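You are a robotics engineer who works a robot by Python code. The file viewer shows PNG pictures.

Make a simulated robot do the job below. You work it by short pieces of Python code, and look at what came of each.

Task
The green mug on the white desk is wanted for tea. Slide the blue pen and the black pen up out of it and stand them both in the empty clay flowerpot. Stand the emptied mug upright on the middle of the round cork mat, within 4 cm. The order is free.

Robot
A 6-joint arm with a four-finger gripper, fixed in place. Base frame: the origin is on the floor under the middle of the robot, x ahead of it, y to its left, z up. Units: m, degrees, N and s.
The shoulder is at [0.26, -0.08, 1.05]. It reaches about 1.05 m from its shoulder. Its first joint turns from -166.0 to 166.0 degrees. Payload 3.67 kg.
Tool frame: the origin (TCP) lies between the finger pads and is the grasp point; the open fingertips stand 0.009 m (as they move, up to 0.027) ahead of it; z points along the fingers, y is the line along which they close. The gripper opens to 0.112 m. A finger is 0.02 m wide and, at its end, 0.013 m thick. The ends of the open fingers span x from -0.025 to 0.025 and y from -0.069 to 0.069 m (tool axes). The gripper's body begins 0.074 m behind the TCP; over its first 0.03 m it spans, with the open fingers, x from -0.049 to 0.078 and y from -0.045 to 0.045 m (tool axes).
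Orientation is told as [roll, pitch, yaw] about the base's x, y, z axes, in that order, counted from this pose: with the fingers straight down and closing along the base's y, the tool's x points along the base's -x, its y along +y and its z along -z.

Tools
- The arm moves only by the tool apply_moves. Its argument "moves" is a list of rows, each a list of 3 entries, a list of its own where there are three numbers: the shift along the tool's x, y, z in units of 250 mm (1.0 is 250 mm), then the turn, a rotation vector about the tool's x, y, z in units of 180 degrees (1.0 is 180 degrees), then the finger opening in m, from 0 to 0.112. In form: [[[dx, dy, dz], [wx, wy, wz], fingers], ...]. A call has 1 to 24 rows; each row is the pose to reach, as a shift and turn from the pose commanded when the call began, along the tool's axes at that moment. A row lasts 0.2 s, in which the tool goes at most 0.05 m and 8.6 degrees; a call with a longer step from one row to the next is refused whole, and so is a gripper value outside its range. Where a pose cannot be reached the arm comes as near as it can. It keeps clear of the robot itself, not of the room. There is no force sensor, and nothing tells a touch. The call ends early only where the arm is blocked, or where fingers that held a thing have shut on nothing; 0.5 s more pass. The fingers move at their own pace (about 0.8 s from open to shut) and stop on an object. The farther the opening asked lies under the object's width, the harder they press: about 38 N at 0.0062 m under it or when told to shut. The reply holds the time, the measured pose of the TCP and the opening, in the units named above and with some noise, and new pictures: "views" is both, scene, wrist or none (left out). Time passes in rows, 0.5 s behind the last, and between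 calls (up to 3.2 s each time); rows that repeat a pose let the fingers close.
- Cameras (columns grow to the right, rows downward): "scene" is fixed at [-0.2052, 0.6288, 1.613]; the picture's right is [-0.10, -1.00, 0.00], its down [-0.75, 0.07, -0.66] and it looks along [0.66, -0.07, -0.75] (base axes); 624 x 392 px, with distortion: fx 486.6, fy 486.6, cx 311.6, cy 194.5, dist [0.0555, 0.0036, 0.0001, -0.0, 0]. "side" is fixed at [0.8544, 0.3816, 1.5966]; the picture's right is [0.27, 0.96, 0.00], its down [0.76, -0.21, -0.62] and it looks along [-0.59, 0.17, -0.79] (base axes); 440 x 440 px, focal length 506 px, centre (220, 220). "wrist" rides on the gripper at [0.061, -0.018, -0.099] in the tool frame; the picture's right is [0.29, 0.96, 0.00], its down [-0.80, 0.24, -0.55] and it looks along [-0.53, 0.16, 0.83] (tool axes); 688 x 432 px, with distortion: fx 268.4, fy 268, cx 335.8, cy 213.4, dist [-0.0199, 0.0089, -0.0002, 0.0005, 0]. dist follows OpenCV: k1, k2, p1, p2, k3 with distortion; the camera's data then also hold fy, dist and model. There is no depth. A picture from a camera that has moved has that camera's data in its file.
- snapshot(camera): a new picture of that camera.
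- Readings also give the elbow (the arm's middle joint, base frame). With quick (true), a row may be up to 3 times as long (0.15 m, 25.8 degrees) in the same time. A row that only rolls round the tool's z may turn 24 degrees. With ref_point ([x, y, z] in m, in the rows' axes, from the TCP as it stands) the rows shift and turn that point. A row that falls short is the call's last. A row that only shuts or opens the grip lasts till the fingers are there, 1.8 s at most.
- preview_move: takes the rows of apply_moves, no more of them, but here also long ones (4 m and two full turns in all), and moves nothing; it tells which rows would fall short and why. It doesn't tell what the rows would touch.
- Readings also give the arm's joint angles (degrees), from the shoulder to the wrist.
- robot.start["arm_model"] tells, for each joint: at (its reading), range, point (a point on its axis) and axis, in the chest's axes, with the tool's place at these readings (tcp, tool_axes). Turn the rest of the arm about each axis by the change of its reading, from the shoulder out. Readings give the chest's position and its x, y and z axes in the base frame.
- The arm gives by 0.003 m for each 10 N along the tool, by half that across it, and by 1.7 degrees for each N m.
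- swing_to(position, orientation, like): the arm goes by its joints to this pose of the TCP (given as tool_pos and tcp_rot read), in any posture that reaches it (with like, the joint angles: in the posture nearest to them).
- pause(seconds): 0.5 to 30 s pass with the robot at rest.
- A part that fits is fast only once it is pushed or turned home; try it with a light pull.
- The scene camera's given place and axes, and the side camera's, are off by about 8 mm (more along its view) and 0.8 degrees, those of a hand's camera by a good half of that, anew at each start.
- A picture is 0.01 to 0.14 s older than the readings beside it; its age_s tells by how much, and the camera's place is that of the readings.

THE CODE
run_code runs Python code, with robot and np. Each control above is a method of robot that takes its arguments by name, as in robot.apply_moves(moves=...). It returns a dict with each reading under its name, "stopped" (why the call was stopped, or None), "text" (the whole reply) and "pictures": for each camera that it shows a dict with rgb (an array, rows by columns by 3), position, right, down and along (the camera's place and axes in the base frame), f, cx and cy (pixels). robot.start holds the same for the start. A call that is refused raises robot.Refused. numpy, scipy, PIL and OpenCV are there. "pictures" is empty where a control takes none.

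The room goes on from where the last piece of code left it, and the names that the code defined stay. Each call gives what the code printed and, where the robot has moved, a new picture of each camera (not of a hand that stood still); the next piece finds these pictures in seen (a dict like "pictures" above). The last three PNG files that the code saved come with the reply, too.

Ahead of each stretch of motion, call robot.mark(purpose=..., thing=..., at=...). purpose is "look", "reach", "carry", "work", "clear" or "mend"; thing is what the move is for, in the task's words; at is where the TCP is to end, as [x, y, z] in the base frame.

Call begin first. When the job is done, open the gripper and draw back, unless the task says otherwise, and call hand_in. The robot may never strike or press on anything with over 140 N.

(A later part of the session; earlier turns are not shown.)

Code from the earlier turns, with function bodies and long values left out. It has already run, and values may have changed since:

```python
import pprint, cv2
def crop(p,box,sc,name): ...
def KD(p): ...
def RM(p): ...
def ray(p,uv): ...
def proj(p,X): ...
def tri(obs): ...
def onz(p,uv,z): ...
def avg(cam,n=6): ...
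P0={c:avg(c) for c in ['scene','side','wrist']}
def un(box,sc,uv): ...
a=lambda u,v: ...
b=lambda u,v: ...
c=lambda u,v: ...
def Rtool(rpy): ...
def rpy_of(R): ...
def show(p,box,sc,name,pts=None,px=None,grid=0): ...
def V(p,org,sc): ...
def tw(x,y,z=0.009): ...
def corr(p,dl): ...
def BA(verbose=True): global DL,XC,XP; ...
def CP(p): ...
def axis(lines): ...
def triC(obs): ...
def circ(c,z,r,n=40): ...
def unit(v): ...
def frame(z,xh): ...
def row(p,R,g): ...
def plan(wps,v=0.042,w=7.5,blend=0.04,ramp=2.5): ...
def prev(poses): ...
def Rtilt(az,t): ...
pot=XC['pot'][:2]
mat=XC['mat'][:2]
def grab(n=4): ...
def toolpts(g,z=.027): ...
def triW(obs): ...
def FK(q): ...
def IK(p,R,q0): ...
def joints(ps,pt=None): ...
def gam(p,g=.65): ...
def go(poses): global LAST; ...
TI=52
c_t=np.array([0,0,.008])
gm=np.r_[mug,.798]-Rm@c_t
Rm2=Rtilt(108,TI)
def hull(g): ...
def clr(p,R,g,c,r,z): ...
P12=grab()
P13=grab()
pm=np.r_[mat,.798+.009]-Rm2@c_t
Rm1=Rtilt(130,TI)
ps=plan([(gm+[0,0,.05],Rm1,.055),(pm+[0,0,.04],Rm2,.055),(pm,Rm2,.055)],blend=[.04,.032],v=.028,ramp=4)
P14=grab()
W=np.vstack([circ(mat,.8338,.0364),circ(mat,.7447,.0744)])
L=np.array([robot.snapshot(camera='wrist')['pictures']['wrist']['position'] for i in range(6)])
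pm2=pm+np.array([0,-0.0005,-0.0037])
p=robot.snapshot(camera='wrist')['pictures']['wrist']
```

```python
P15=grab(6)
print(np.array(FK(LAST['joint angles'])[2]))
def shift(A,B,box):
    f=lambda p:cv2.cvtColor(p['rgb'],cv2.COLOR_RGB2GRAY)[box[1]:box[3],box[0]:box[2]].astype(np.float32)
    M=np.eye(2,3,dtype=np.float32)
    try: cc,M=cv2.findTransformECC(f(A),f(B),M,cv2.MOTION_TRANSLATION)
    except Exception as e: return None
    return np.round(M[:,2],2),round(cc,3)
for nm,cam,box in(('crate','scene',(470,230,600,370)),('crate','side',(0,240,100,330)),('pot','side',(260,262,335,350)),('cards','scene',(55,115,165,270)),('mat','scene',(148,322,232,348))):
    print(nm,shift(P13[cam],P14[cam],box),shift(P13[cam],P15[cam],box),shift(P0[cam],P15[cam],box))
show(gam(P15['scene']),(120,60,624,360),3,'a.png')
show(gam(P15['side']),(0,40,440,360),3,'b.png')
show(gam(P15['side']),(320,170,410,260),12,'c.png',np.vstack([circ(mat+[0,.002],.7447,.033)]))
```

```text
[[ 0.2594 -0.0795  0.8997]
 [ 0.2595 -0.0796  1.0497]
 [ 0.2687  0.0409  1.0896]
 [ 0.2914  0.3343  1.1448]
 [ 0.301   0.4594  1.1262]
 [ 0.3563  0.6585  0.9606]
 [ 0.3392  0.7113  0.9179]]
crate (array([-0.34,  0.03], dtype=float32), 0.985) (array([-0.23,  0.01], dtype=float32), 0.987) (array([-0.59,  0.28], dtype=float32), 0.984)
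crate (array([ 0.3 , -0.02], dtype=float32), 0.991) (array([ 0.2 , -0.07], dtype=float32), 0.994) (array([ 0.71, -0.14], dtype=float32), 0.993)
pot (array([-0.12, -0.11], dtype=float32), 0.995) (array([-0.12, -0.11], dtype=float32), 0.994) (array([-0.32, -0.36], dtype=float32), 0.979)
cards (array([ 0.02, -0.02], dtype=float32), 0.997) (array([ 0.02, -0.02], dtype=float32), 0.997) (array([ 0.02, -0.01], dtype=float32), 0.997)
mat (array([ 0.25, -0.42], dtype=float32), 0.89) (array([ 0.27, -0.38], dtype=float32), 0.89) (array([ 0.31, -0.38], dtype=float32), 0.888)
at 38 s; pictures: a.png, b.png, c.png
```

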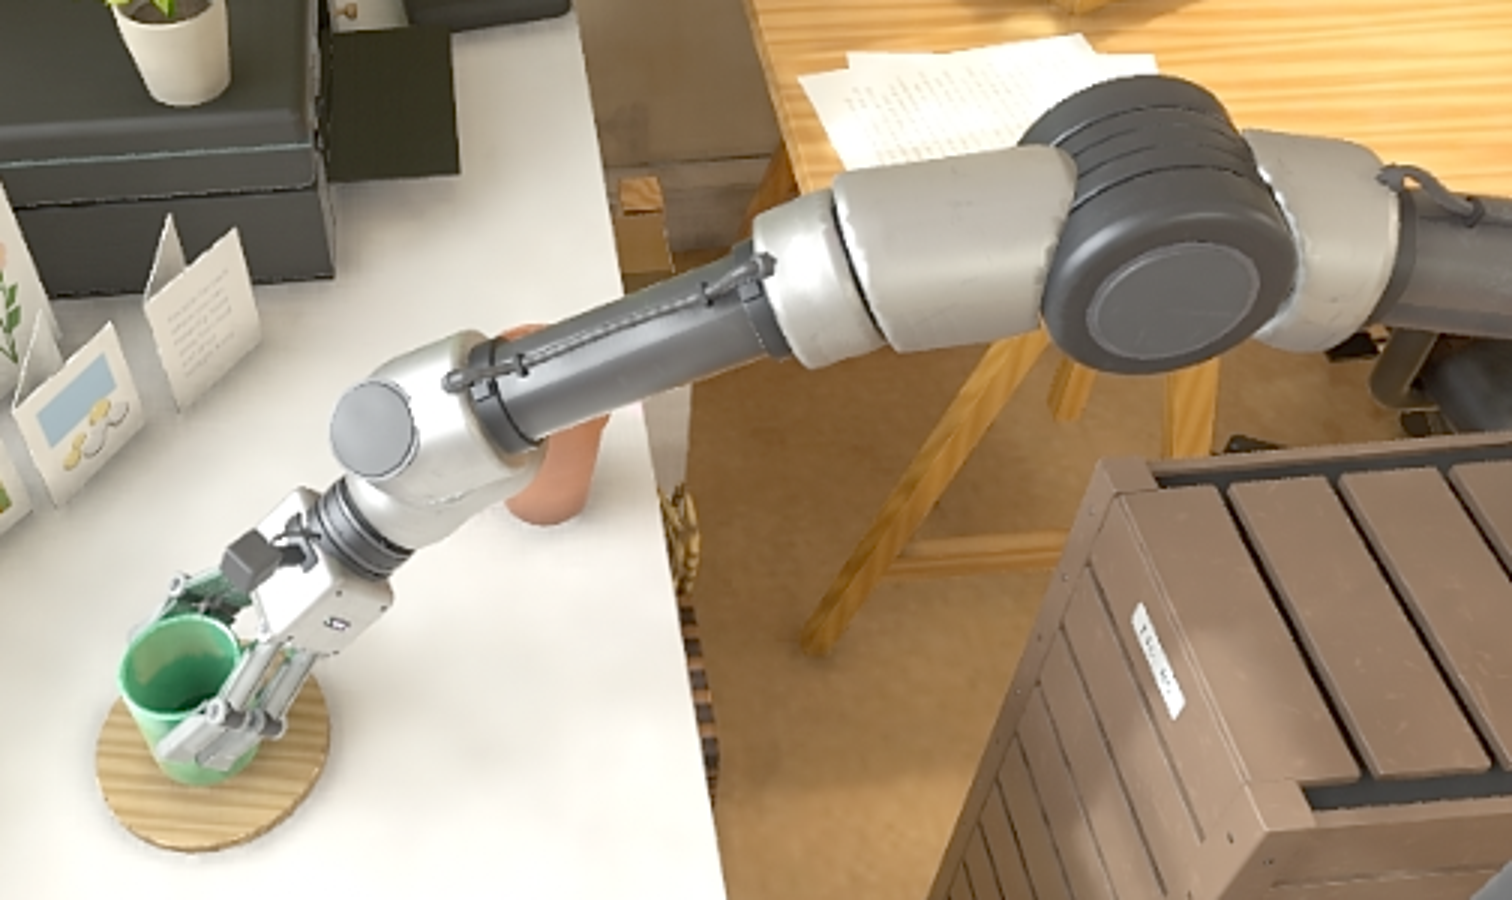

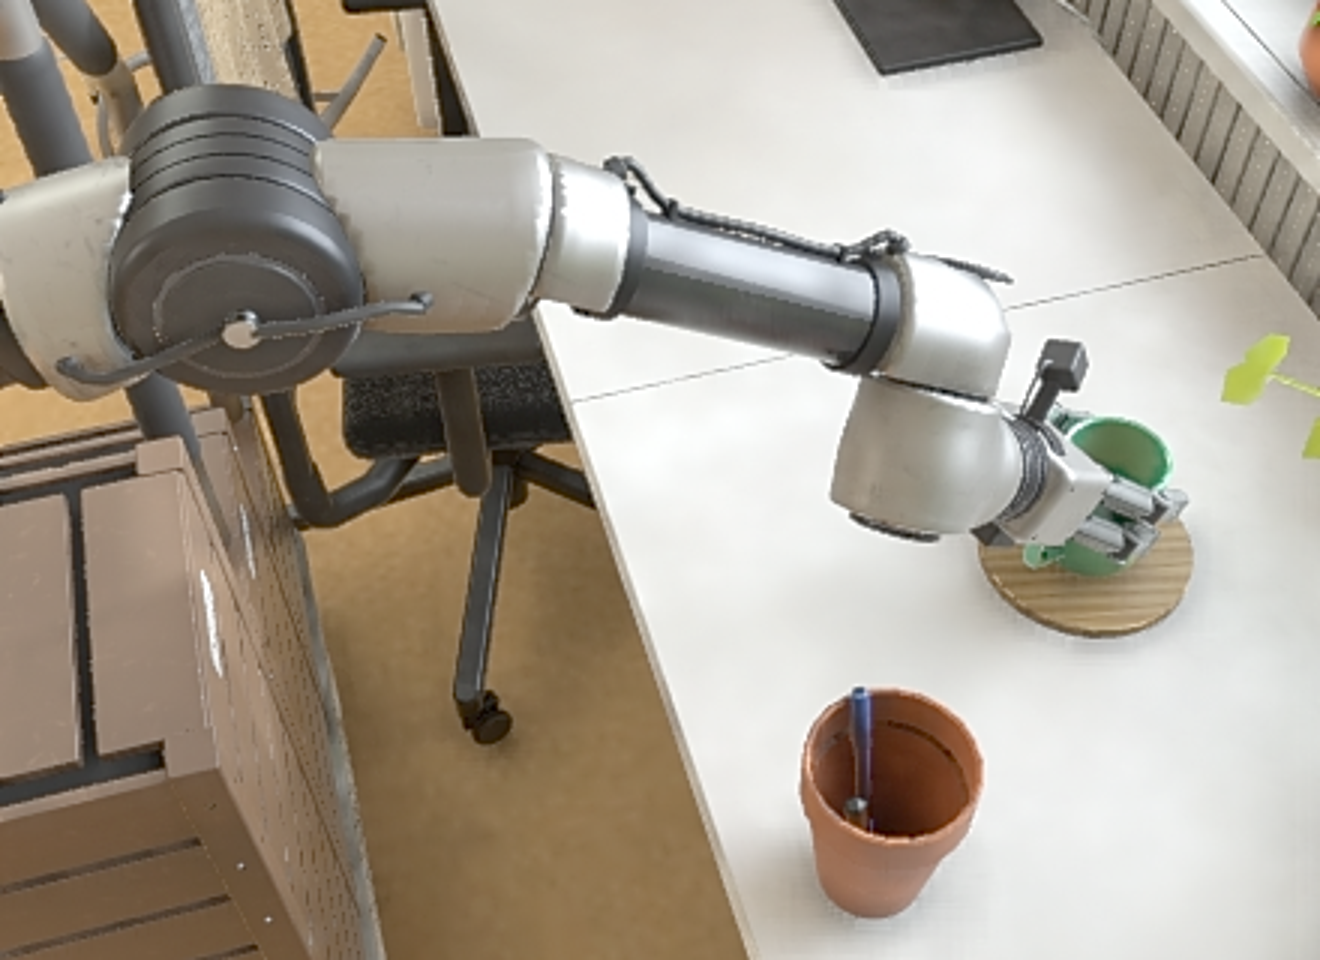

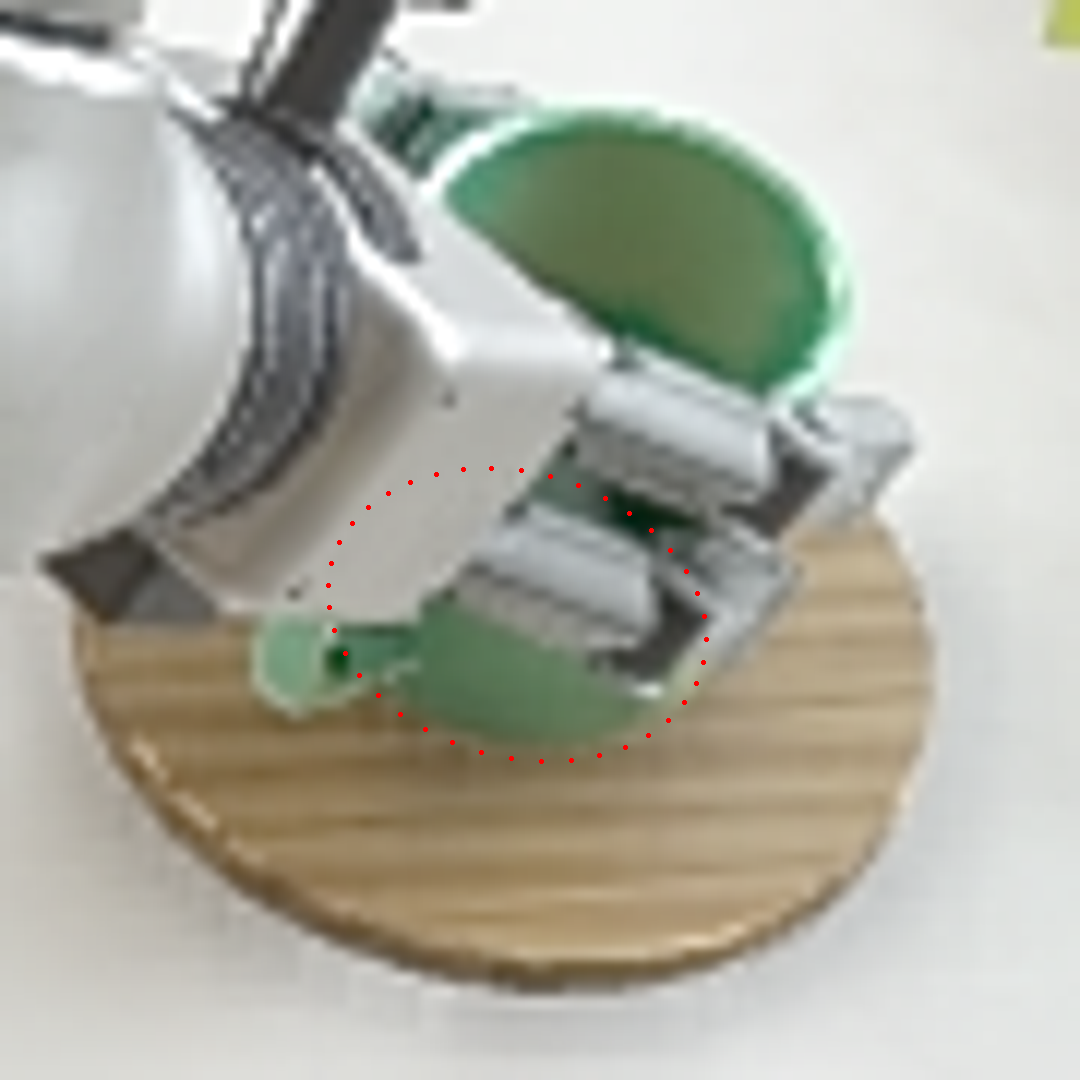

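```python
pr=pm+np.array([0,0.001,0.002])
ap2=unit(-Rm2[:,2]+[0,0,.6]);endp=pr+ap2*.19
robot.mark(purpose='clear',thing='green mug',at=list(map(float,endp)))
r=go([(pr,Rm2,.055),(pr,Rm2,.104)])
if r['stopped'] is None and r['grip_width']>.095:
    ps=plan([(endp,Rm2,.104)],v=.036,ramp=3)
    print([clr(*x,pot,.05,.88) for x in ps])
    go(ps)
P16=grab(6)
W=np.vstack([circ(mat,.8345,.0364),circ(mat,.7447,.0744),circ(pot,.864,.049)])
show(gam(P16['wrist']),(220,100,460,320),5,'a.png',W)
show(gam(P16['side']),(250,160,420,360),6,'b.png',W)
show(gam(P16['scene']),(130,150,340,355),6,'c.png',W)
```

```text
time_s: 38.6
tool_pos: [0.2985, 0.838, 0.8142]
tcp_rot: [-0.2, 52.3, -72.3]
grip_width: 0.104
joint angles: [-85.6, 71.7, 0.0, 45.1, 54.7, 21.7, 113.2]
elbow: [0.2931, 0.3344, 1.1461]
joints allow a turn about the tool's z of: [60.0, -280.0]
chest position: [0.2633, 0.0023, 1.049]
chest axes: [[1.0, 0.0, -0.0011], [0.0, 1.0, -0.002], [0.0011, 0.002, 1.0]]
stopped None cmd [0.2996 0.8377 0.8139] [  0.  52. -72.] err [-0.0011  0.0003  0.0003]
[0.054, 0.059, 0.067, 0.077, 0.085, 0.095, 0.103, 0.11, 0.113]
time_s: 40.7
tool_pos: [0.3314, 0.7398, 0.9735]
tcp_rot: [-0.2, 52.4, -72.1]
grip_width: 0.104
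joint angles: [-81.6, 45.7, 0.0, 73.0, 61.3, 23.7, 104.0]
elbow: [0.3089, 0.2494, 1.3185]
joints allow a turn about the tool's z of: [60.0, -280.0]
chest position: [0.2633, 0.0019, 1.049]
chest axes: [[1.0, 0.0, -0.0011], [0.0, 1.0, -0.0015], [0.0011, 0.0015, 1.0]]
stopped None cmd [0.3316 0.7394 0.9734] [  0.  52. -72.] err [-0.0002  0.0004  0.0001]
at 41 s; pictures: scene, wrist, side, a.png, b.png, c.png
```

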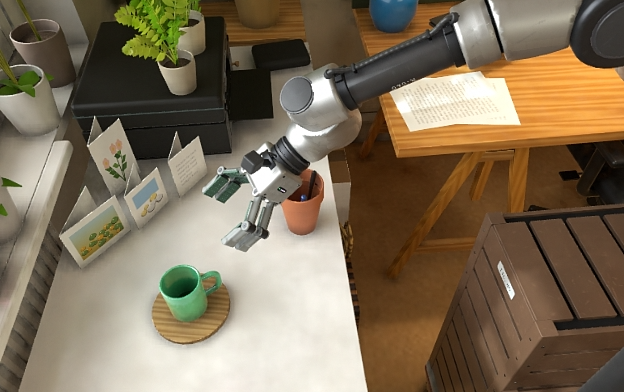

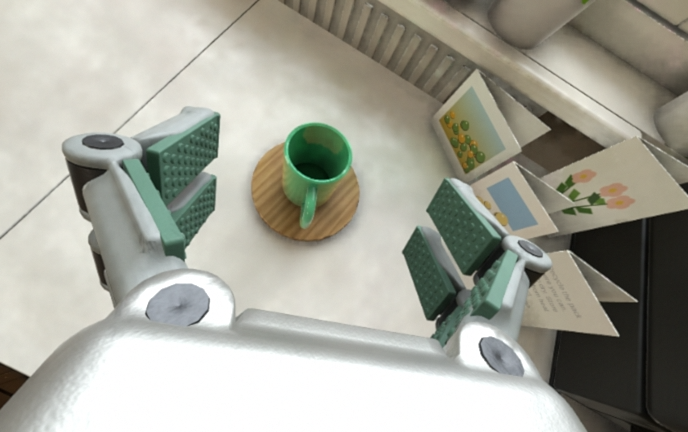

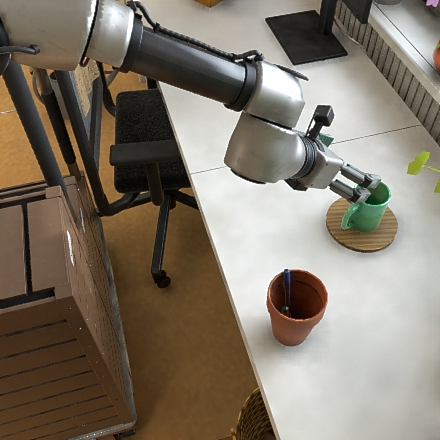

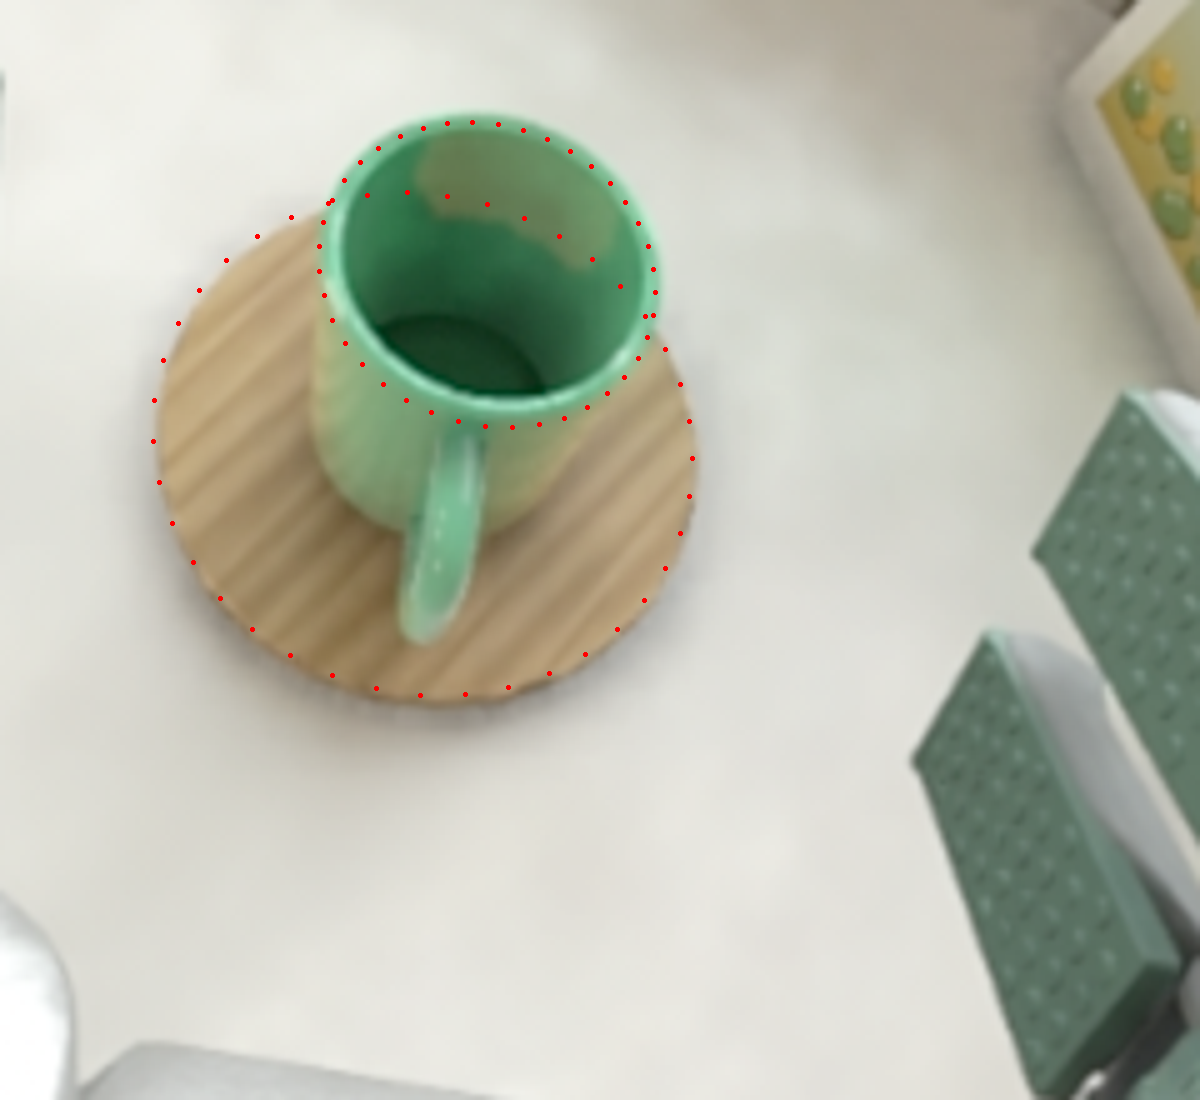

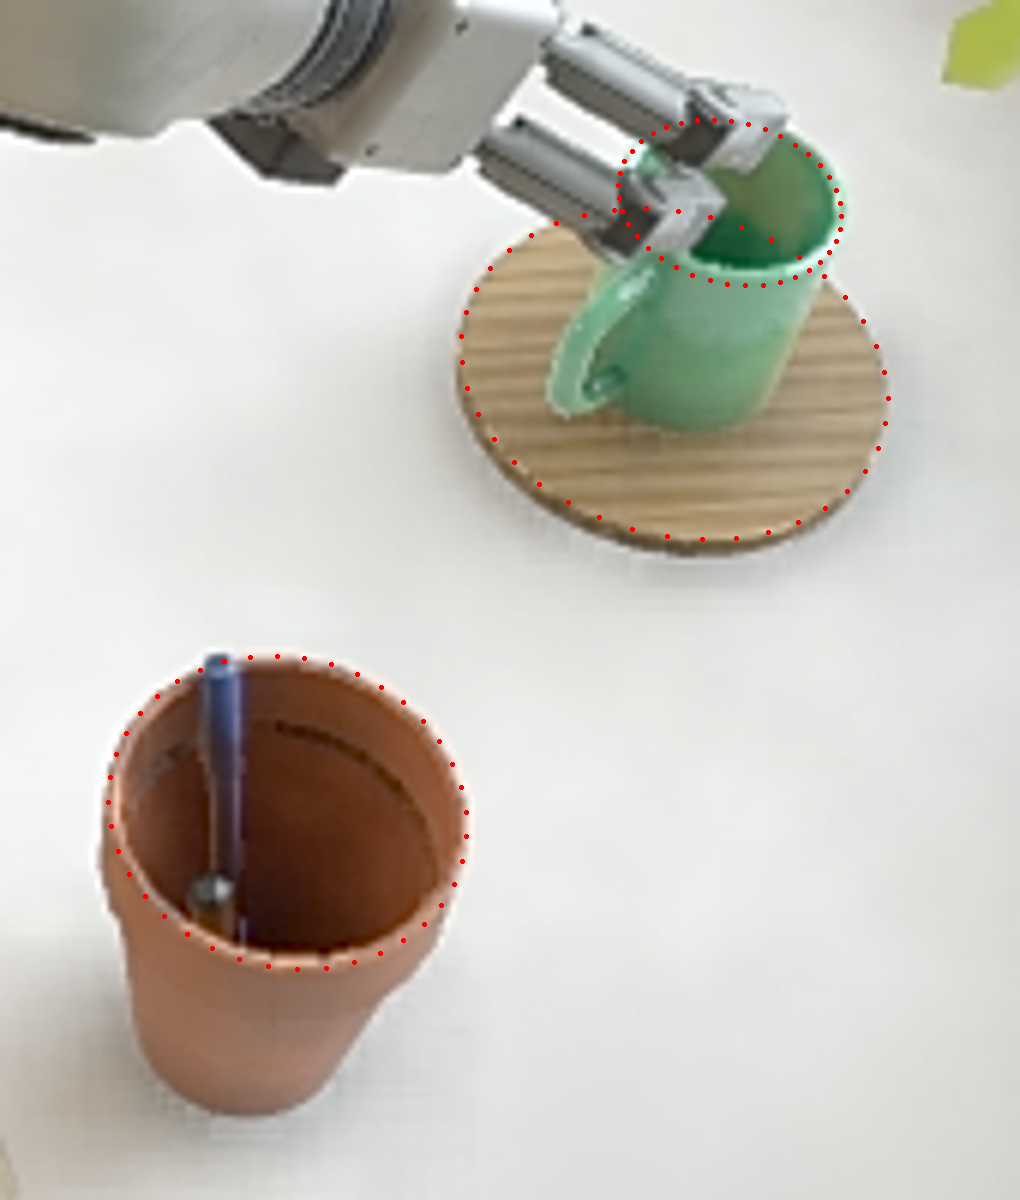

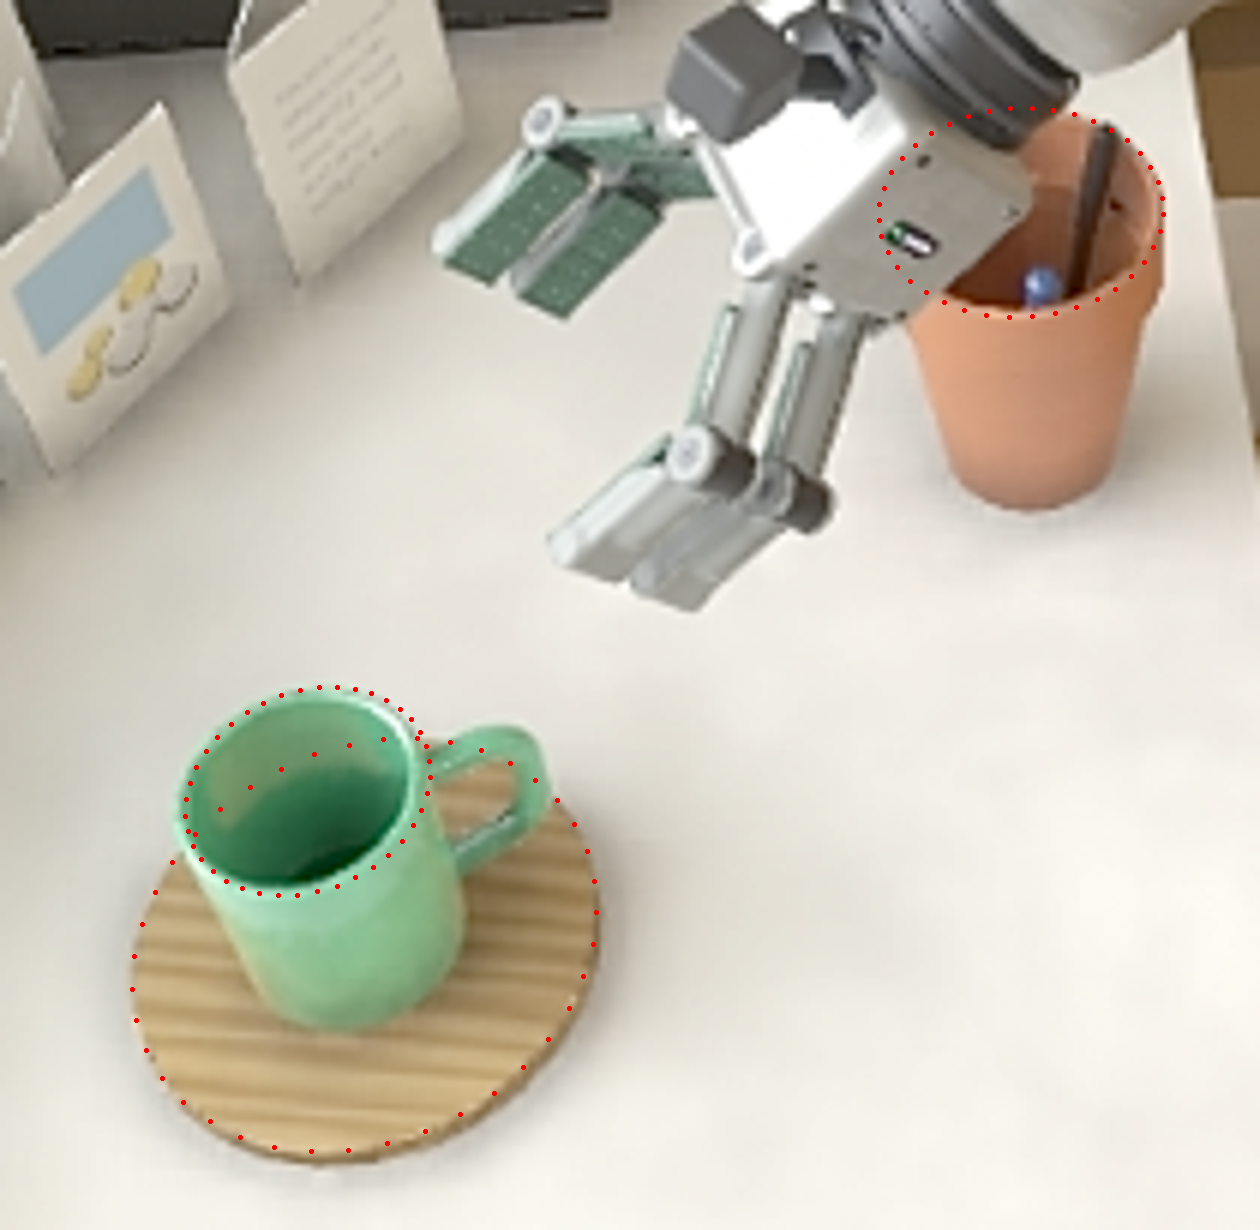

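Request:
hand_in()

```text
Handed in.
```

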